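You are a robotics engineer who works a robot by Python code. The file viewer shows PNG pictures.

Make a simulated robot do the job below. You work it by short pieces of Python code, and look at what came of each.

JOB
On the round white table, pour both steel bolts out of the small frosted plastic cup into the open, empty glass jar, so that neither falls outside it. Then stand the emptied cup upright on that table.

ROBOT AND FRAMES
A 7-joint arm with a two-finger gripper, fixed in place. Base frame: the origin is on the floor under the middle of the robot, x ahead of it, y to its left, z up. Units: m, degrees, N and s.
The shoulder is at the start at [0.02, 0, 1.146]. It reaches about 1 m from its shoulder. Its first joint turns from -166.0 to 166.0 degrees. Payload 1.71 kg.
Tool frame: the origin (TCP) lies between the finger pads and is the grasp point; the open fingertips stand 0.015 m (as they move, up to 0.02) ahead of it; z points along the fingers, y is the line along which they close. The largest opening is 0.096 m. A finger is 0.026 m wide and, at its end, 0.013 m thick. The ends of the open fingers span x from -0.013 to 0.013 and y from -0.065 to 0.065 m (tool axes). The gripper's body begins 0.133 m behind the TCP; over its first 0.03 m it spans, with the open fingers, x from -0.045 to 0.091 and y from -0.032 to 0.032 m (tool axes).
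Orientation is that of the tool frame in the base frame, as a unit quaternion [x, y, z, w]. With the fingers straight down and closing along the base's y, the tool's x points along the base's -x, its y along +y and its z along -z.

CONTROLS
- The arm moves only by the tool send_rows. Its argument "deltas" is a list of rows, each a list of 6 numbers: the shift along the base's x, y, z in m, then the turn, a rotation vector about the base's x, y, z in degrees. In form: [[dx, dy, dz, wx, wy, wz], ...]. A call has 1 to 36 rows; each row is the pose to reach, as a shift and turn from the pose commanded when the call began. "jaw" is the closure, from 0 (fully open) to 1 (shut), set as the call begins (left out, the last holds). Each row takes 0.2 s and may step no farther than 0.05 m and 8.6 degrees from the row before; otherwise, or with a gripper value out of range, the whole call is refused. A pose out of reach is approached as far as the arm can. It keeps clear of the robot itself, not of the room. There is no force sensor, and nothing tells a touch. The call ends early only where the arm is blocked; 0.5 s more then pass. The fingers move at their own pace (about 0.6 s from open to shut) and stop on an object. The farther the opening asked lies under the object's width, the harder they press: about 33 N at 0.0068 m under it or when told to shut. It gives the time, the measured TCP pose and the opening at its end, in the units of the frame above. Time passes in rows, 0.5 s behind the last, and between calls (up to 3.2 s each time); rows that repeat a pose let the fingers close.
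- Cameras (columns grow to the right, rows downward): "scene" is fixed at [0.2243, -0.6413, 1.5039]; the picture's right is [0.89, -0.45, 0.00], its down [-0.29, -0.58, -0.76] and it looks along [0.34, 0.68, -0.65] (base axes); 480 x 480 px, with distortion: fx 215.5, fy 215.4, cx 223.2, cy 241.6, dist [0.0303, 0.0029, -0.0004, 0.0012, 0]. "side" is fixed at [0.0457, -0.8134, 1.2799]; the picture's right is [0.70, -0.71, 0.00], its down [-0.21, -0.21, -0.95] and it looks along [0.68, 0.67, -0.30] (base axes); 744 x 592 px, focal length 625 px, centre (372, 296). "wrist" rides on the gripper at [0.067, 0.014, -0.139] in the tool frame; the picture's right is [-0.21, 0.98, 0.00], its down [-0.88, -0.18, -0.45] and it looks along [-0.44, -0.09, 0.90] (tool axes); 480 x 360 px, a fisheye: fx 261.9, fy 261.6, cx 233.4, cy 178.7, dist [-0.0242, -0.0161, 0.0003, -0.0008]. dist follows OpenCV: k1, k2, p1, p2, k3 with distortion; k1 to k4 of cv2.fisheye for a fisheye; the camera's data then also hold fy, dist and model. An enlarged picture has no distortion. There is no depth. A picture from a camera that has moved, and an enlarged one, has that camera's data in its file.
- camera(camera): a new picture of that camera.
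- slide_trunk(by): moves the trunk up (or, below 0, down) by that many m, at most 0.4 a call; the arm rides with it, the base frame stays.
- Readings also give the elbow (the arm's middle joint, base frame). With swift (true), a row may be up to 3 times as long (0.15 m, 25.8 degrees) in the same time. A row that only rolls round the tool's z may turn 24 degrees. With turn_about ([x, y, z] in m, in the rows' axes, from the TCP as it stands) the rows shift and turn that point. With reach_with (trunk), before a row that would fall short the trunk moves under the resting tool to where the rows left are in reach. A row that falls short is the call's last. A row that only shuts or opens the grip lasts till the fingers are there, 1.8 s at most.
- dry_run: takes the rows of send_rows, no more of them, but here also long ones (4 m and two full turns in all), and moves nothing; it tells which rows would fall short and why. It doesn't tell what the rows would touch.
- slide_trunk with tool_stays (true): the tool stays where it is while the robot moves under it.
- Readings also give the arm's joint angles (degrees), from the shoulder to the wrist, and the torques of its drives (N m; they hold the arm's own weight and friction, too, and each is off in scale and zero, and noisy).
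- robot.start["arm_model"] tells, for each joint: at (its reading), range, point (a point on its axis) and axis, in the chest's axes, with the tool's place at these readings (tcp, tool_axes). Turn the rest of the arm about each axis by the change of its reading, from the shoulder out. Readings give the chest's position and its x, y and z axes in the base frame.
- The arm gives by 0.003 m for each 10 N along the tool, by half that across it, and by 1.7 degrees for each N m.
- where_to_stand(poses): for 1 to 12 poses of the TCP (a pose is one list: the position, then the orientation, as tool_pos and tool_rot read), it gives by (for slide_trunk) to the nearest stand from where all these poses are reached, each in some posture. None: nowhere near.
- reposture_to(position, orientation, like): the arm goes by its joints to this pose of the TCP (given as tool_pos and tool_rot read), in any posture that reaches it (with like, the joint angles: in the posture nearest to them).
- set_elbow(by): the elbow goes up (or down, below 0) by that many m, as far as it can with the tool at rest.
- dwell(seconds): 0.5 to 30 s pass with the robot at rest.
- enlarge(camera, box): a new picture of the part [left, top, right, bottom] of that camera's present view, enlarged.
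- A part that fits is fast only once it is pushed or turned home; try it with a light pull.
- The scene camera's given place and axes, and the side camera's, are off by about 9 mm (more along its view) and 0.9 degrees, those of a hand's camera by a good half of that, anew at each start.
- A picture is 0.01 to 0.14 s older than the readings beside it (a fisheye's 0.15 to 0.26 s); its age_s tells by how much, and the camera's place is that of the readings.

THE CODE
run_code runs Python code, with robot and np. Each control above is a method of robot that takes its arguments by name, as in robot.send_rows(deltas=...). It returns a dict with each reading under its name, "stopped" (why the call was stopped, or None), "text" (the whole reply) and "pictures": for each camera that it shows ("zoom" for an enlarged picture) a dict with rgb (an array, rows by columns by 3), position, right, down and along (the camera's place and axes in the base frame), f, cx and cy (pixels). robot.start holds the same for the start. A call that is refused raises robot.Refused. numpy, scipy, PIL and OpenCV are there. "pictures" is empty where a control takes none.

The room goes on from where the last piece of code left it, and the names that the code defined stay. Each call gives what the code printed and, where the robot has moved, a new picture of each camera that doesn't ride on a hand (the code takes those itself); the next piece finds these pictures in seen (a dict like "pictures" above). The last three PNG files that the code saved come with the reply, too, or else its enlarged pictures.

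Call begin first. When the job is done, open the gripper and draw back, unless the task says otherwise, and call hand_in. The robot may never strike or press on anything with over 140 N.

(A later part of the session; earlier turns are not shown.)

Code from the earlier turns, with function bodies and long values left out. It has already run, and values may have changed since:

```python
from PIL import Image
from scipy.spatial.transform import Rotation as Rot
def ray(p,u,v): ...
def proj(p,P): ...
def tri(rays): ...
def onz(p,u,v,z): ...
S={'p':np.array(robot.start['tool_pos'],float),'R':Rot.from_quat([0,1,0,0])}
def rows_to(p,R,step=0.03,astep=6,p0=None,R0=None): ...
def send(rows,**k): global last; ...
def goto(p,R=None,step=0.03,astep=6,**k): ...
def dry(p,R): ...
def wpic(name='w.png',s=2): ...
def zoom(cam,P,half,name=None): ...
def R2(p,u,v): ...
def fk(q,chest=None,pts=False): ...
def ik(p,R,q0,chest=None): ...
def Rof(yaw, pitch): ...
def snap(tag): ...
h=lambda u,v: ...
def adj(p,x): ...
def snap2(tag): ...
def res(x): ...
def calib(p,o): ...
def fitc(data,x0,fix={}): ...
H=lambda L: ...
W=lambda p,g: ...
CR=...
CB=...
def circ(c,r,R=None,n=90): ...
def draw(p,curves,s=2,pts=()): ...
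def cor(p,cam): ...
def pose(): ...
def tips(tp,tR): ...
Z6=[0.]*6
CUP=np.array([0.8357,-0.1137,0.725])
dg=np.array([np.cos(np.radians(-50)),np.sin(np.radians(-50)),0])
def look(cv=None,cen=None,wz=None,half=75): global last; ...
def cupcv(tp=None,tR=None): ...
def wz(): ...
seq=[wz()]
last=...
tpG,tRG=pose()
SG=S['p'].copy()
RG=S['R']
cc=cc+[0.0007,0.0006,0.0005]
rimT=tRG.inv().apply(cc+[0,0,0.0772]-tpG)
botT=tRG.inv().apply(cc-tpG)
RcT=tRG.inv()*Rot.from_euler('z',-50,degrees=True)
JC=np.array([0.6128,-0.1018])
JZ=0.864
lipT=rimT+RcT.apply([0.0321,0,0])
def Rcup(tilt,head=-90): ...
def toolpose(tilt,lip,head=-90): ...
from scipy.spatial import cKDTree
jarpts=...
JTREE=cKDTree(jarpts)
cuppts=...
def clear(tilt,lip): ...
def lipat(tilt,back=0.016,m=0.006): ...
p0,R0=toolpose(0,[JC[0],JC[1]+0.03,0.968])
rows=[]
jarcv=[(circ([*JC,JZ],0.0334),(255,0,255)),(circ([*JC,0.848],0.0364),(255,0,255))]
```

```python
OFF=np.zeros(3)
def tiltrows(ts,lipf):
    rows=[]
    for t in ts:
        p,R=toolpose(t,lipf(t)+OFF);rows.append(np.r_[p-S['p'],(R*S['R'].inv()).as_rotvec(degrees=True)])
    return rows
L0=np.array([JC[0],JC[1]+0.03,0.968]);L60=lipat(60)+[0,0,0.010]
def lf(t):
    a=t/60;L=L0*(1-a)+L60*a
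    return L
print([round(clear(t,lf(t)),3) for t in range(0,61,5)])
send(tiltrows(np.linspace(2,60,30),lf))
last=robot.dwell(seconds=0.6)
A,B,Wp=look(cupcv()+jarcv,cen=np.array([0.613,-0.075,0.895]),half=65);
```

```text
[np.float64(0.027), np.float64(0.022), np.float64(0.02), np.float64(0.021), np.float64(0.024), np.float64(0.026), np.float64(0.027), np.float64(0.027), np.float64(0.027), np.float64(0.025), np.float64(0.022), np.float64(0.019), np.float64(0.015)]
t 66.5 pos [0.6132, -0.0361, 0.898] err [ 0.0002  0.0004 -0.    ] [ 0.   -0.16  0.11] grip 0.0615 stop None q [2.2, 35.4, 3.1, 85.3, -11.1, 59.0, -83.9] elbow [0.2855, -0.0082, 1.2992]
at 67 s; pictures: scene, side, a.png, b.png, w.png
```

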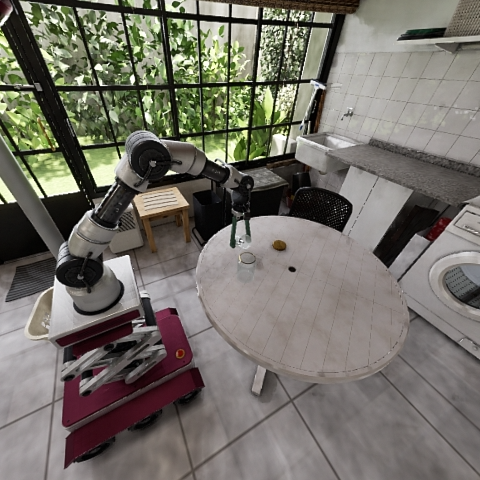

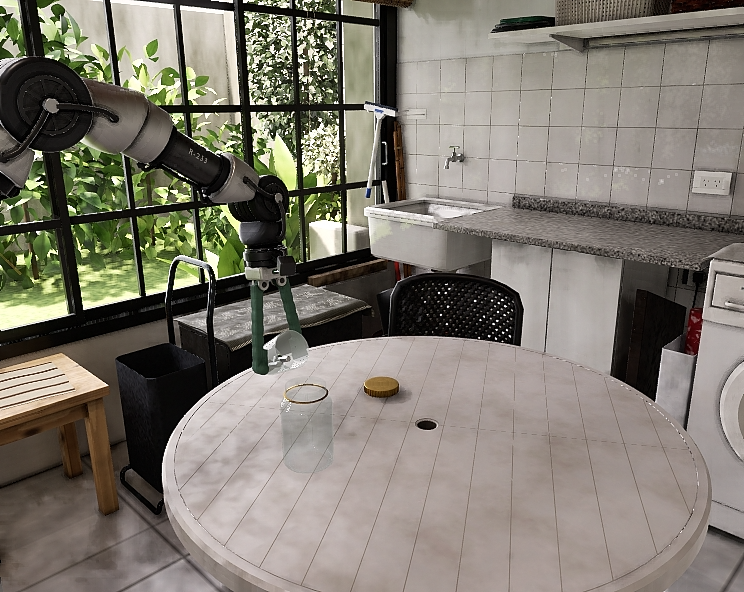

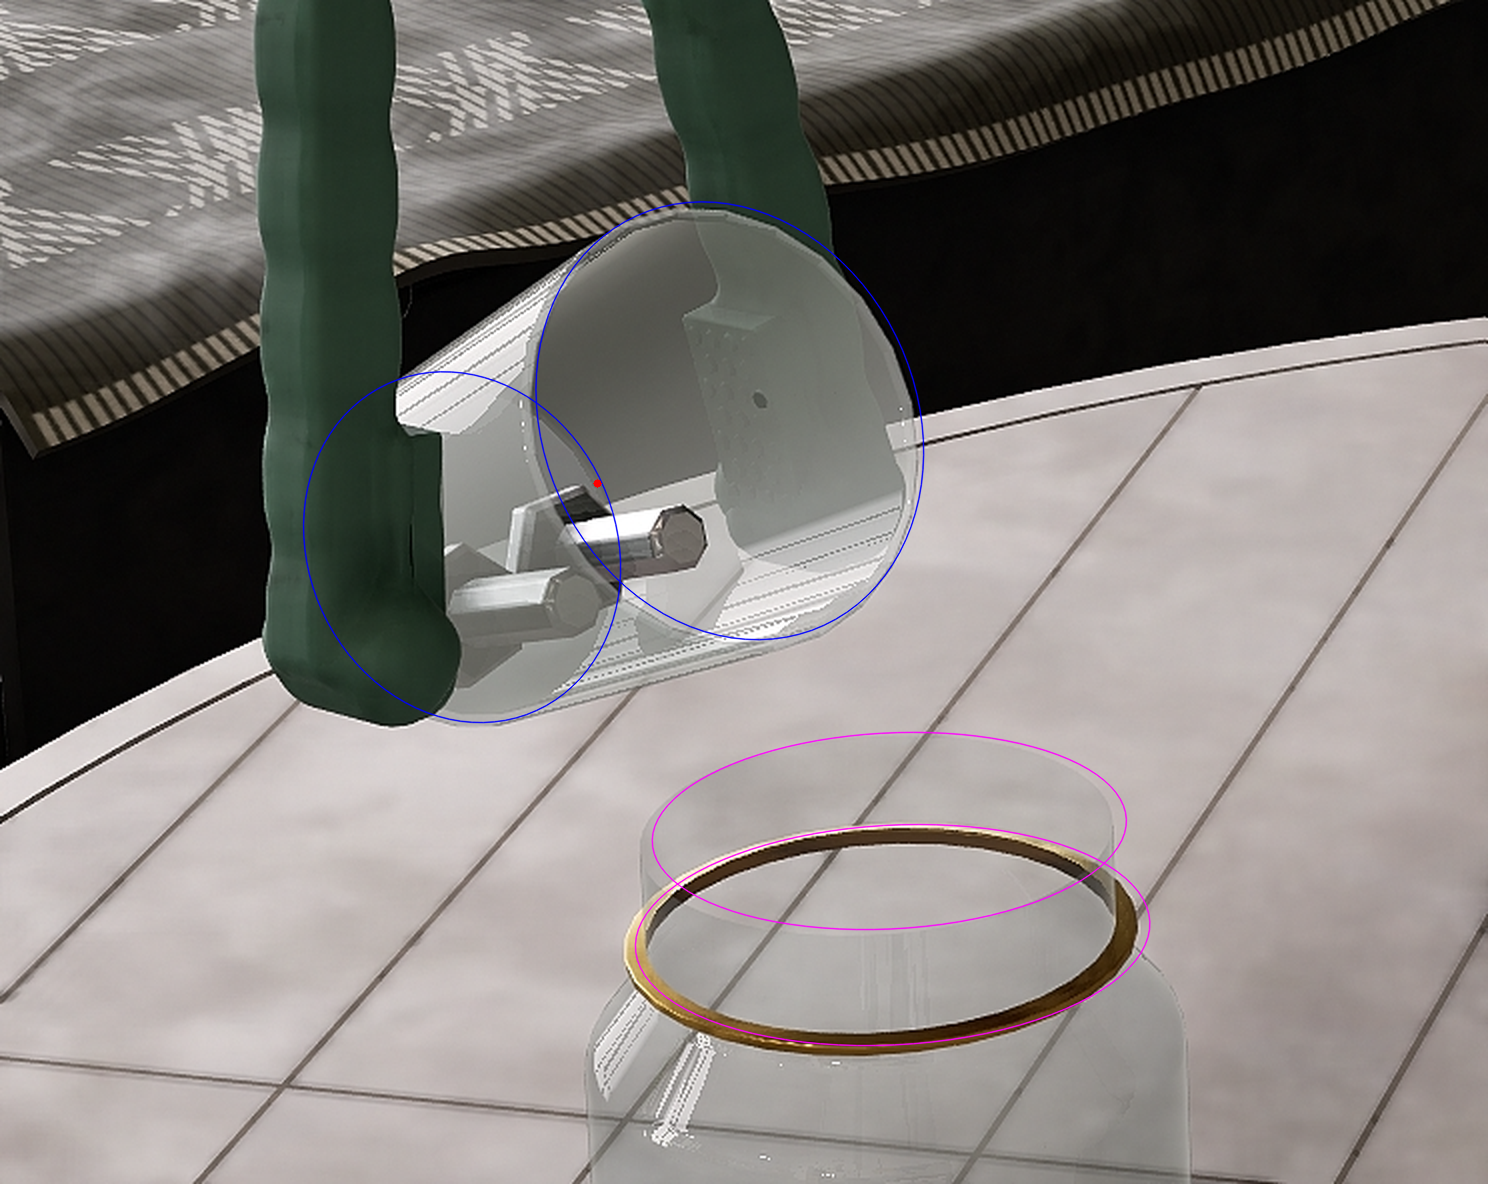

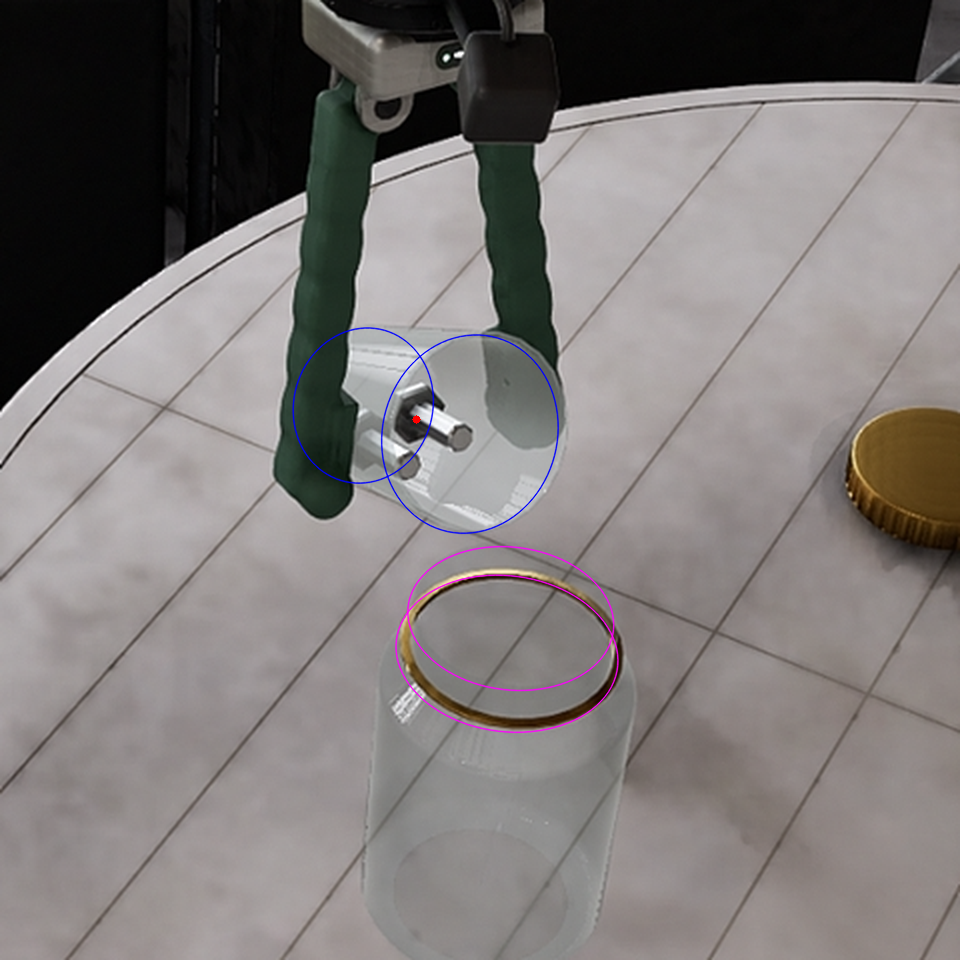

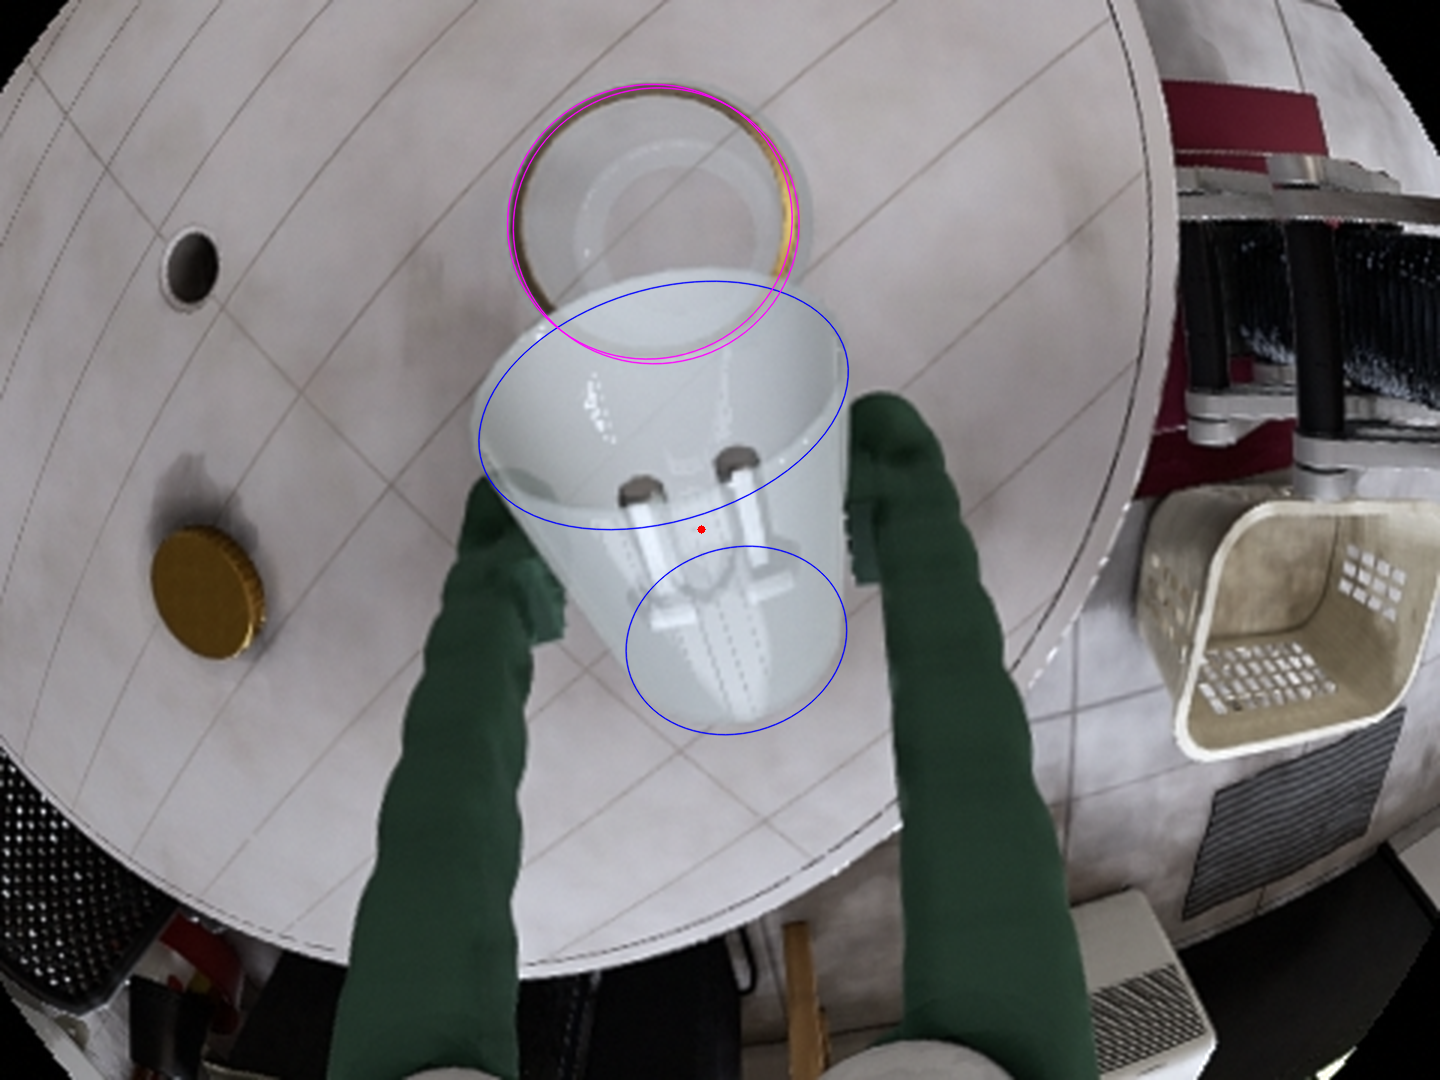

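```python
TT=np.arange(60,146,5);LL=np.array([lipat(t,back=0.013,m=0.006) for t in TT]);LL[:,2]=np.maximum(LL[:,2],0.8675)
print(LL[:,2])
def lp(t): return np.array([np.interp(t,TT,LL[:,k]) for k in range(3)])
def lf(t):
    a=min(1,(t-60)/15);return lp(t)+(1-a)*(L60-lp(60))
send(tiltrows(np.linspace(61,88,28),lf))
last=robot.dwell(seconds=0.6)
A,B,Wp=look(cupcv()+jarcv,cen=np.array([0.613,-0.075,0.885]),half=65);
```

```text
[0.881  0.8785 0.8765 0.8745 0.8725 0.8705 0.869  0.8675 0.8675 0.8675
 0.8675 0.8675 0.8675 0.8675 0.8675 0.8675 0.8675 0.8675]
t 73.1 pos [0.6139, -0.0488, 0.8998] err [ 0.0009  0.0005 -0.0005] [ 0.07 -0.07 -0.06] grip 0.0615 stop None q [24.0, 39.6, 17.1, 81.4, 10.4, 63.7, -105.5] elbow [0.2835, -0.1056, 1.2841]
at 74 s; pictures: scene, side, a.png, b.png, w.png
```

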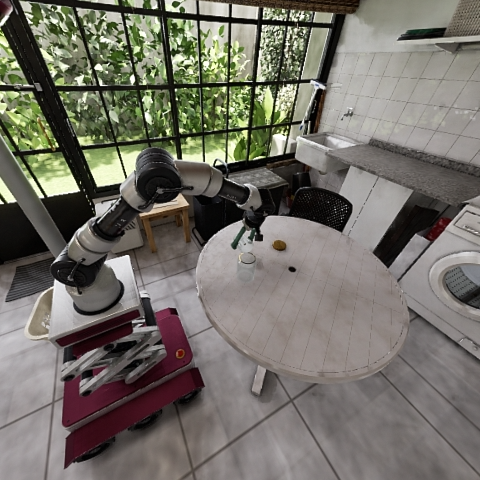

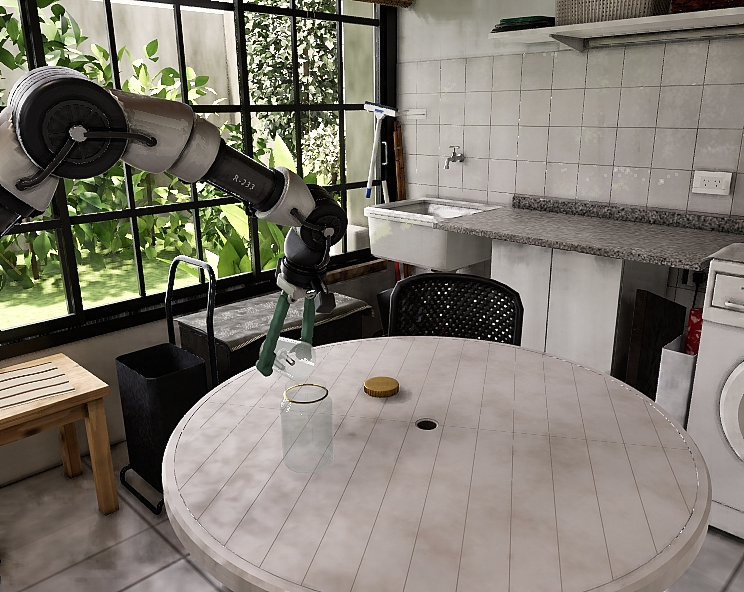

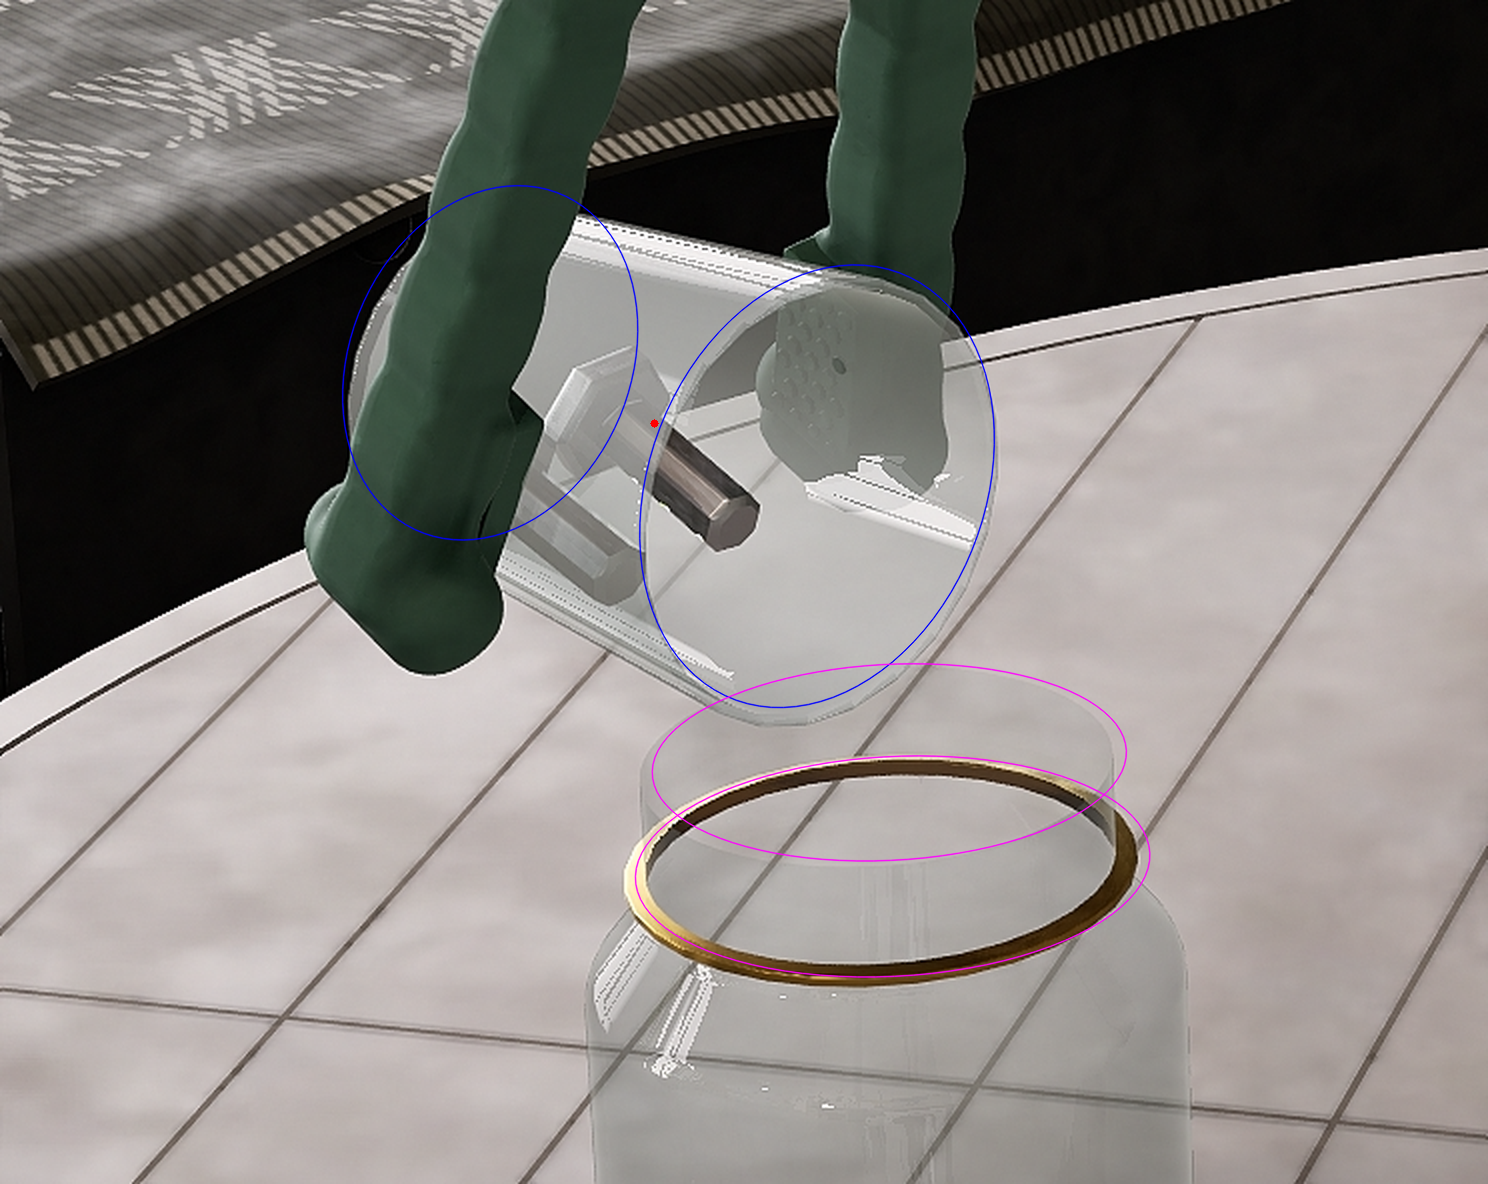

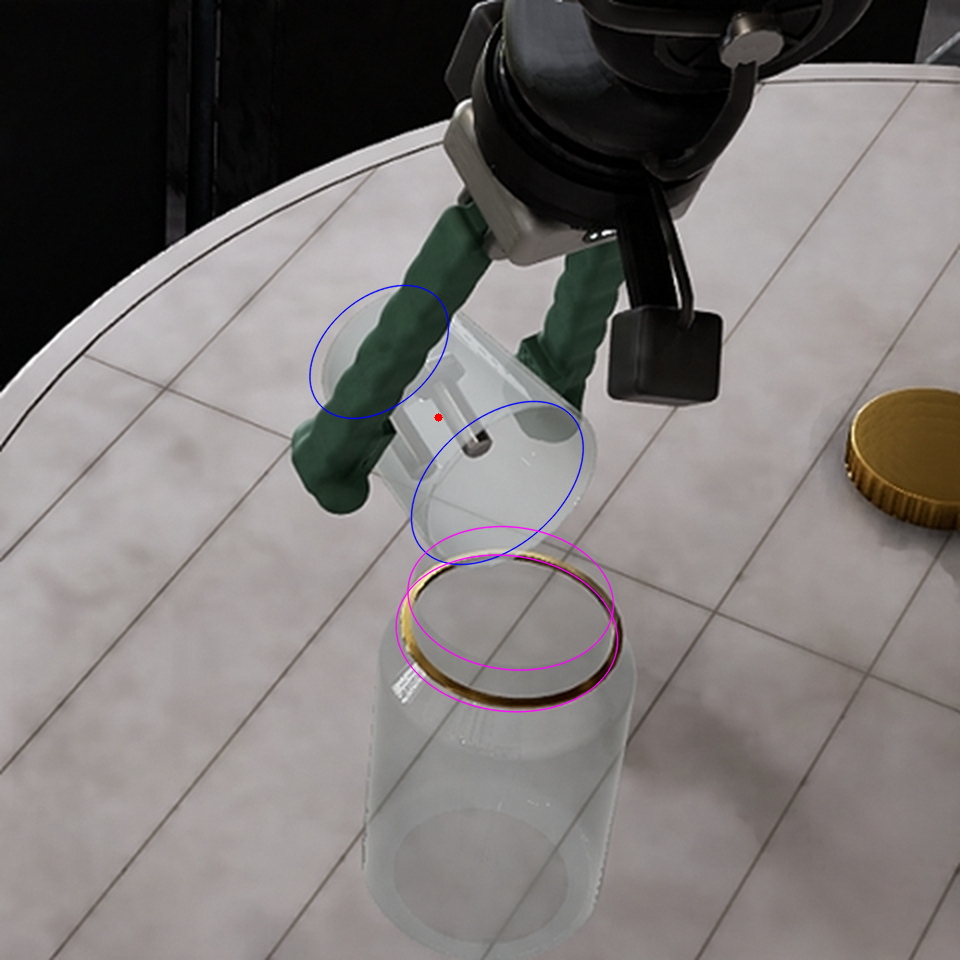

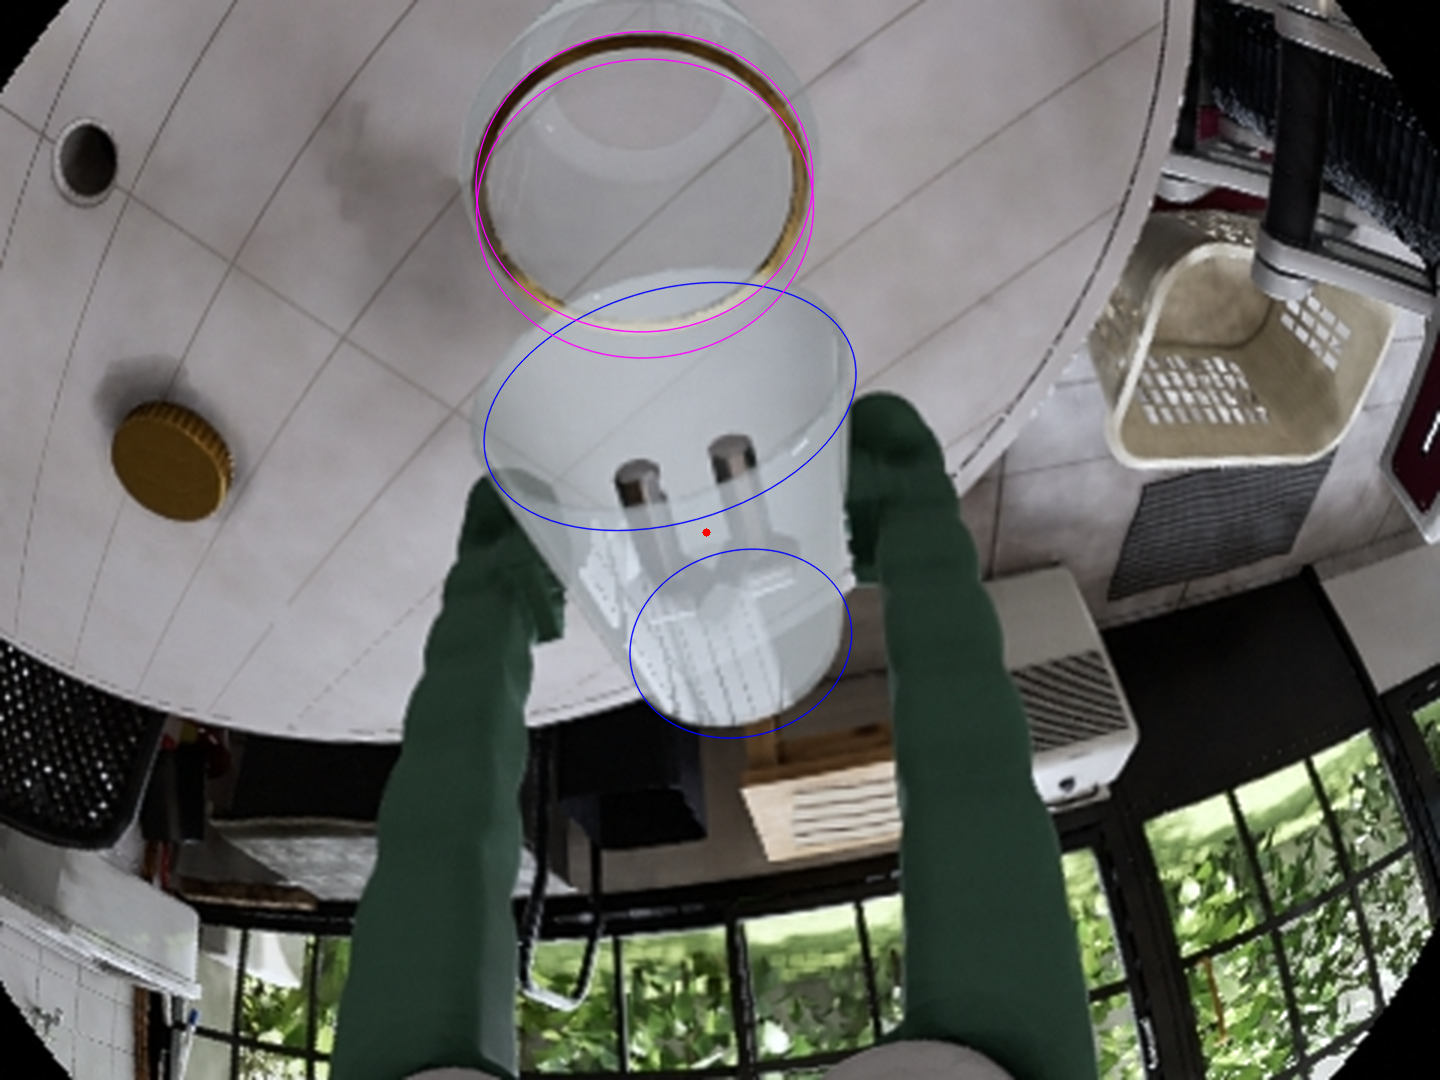

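```python
OFF=np.array([-0.002,0.0005,0.001])
send(tiltrows(np.linspace(88,108,34),lp))
last=robot.dwell(seconds=1.0)
A,B,Wp=look([],cen=np.array([0.613,-0.085,0.84]),half=95);
```

```text
t 80.8 pos [0.6123, -0.0616, 0.9099] err [ 0.0013  0.0001 -0.0009] [-0.02  0.44  0.24] grip 0.0615 stop None q [35.5, 46.7, 24.8, 76.2, 21.6, 73.3, -115.3] elbow [0.2881, -0.1703, 1.245]
at 82 s; pictures: scene, side, a.png, b.png, w.png
```

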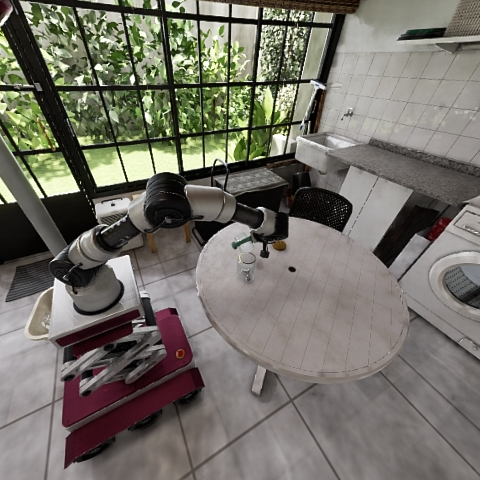

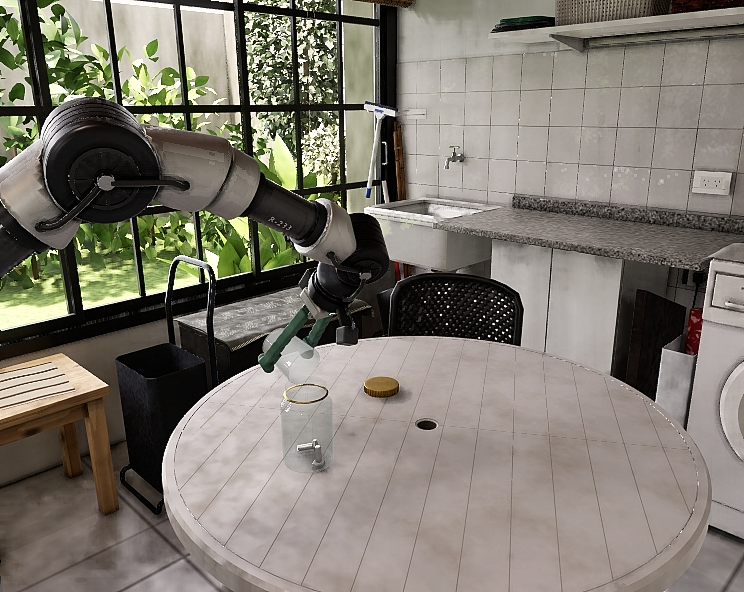

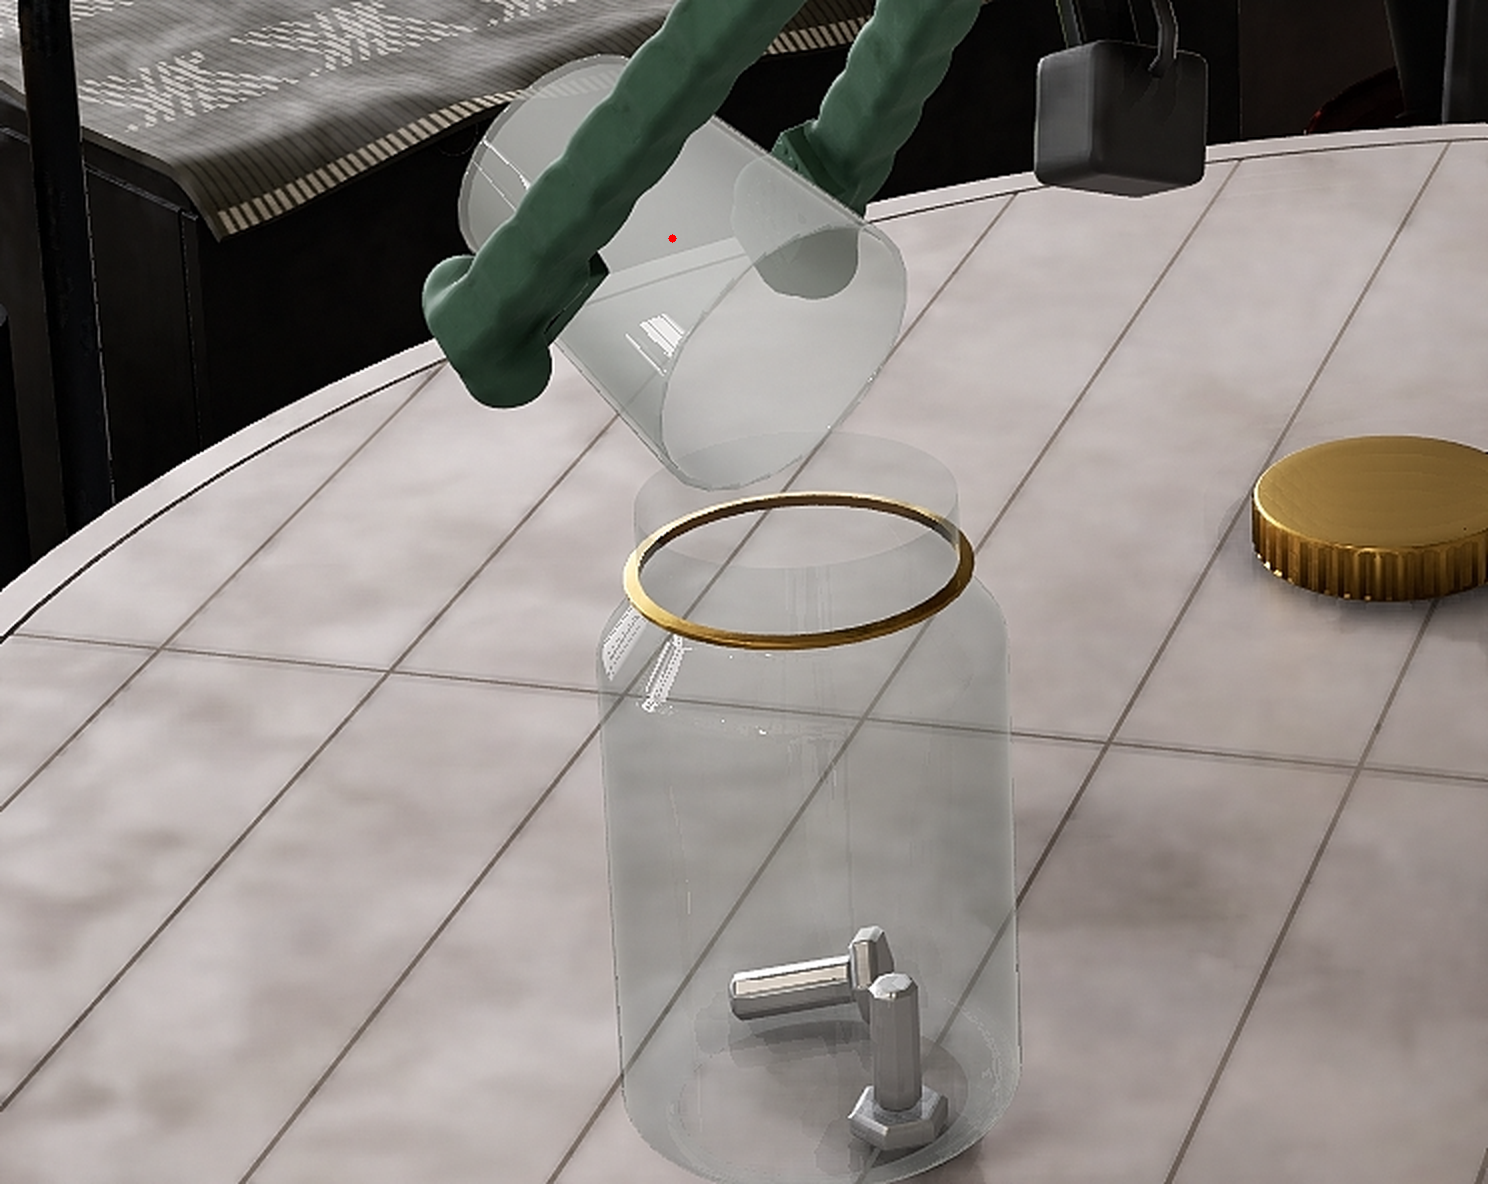

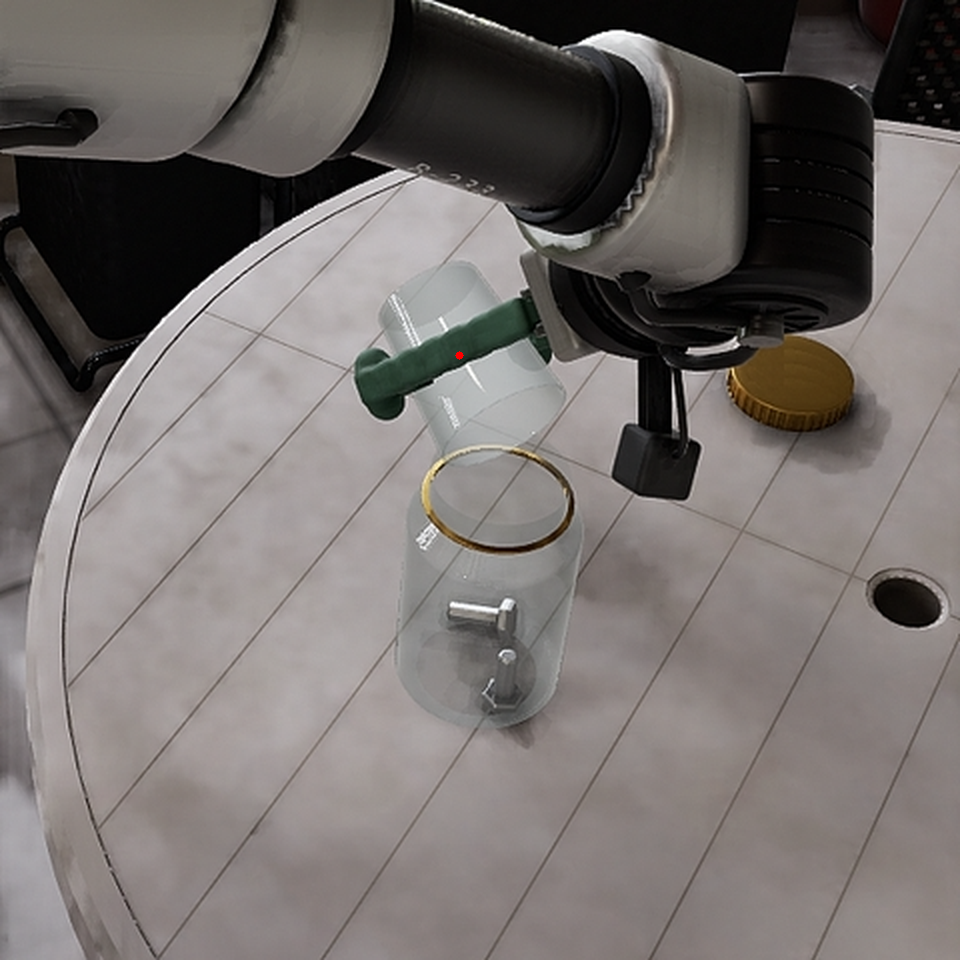

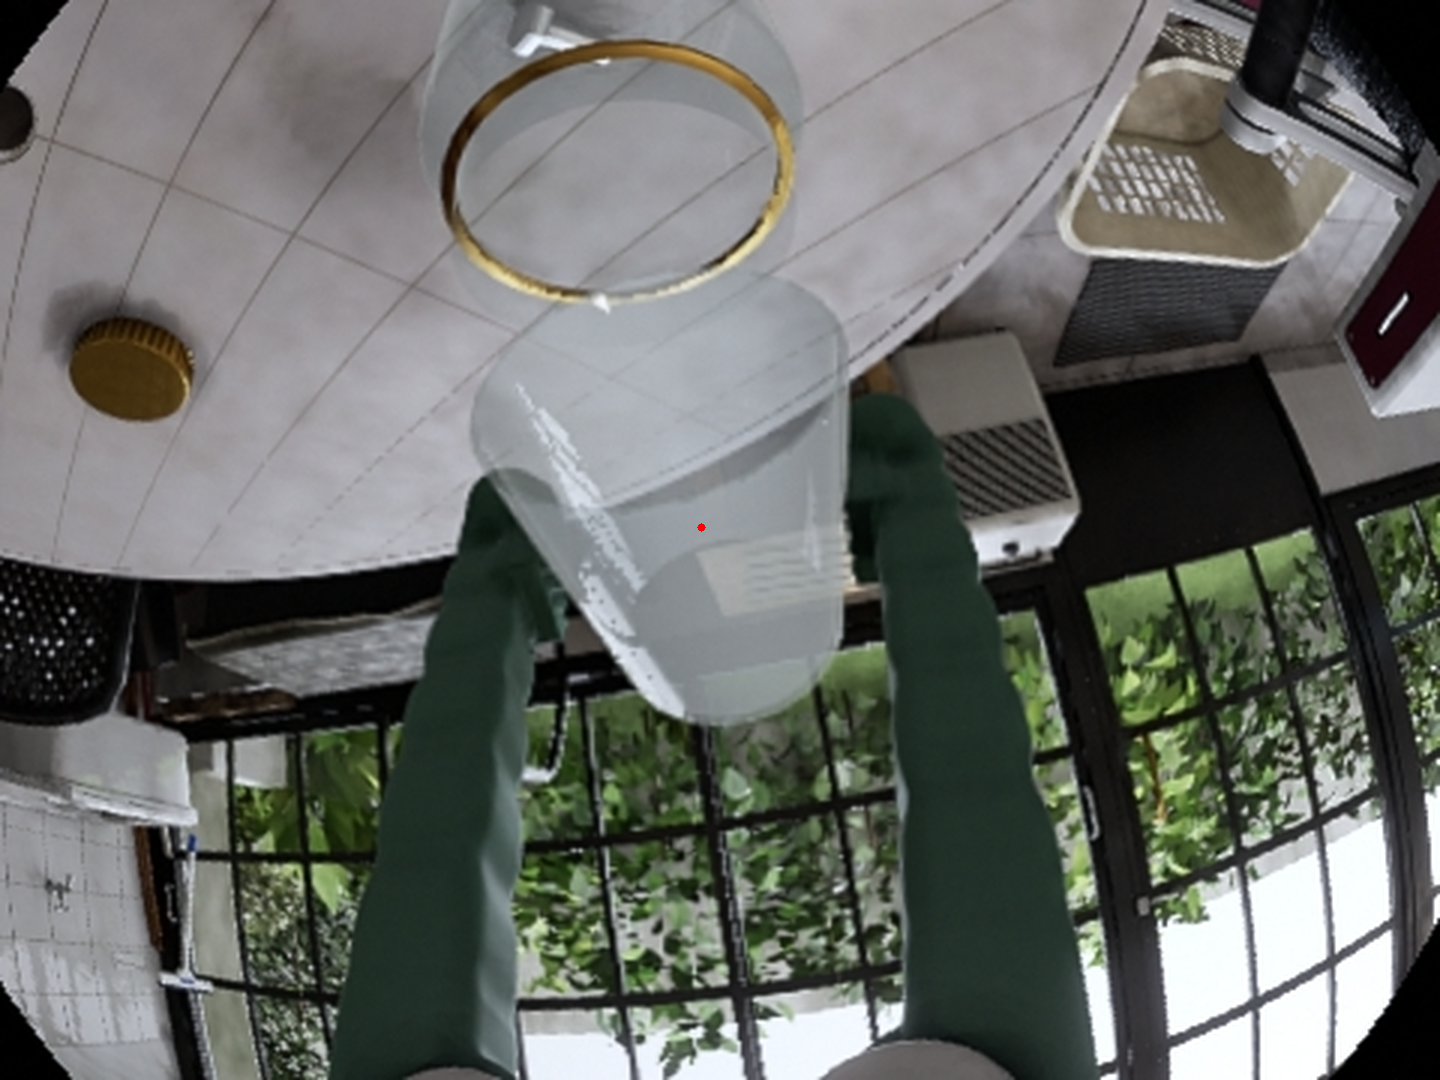

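```python
goto(S['p']+[0,0,0.05],step=0.008)
Rup=Rcup(0)*RcT.inv()
goto([0.62,-0.04,0.96],Rup,step=0.02,astep=3.5)
goto([SG[0]-0.005,SG[1]+0.005,0.94],RG,step=0.015,astep=3)
goto(SG+[0,0,0.02],RG,step=0.015)
last=robot.dwell(seconds=0.6)
A,B,Wp=look(cupcv(),half=65);
```

```text
t 83.6 pos [0.6106, -0.061, 0.959] err [-0.0004  0.0007 -0.0018] [-0.17  0.44  0.24] grip 0.0615 stop None q [35.6, 43.7, 25.4, 73.0, 21.9, 78.5, -112.2] elbow [0.2762, -0.1643, 1.266]
t 90.3 pos [0.6199, -0.0389, 0.9595] err [-0.0001  0.0011 -0.0005] [-0.21  0.31 -0.33] grip 0.0615 stop None q [-26.7, 48.5, -13.6, 78.9, -53.6, 85.1, -52.5] elbow [0.3156, 0.1384, 1.2336]
t 93.6 pos [0.8197, -0.092, 0.9388] err [ 0.0013  0.0011 -0.0012] [-0.12  0.4  -0.17] grip 0.0615 stop None q [-16.8, 52.8, -15.7, 73.9, -78.9, 44.1, -61.4] elbow [0.3541, 0.0914, 1.2079]
t 96.3 pos [0.8224, -0.0978, 0.7812] err [-0.001   0.0003 -0.0028] [-0.06  0.37 -0.26] grip 0.0615 stop None q [-18.0, 69.2, -19.7, 70.2, -84.4, 41.1, -44.7] elbow [0.3935, 0.1052, 1.1034]
at 97 s; pictures: scene, side, a.png, b.png, w.png
```

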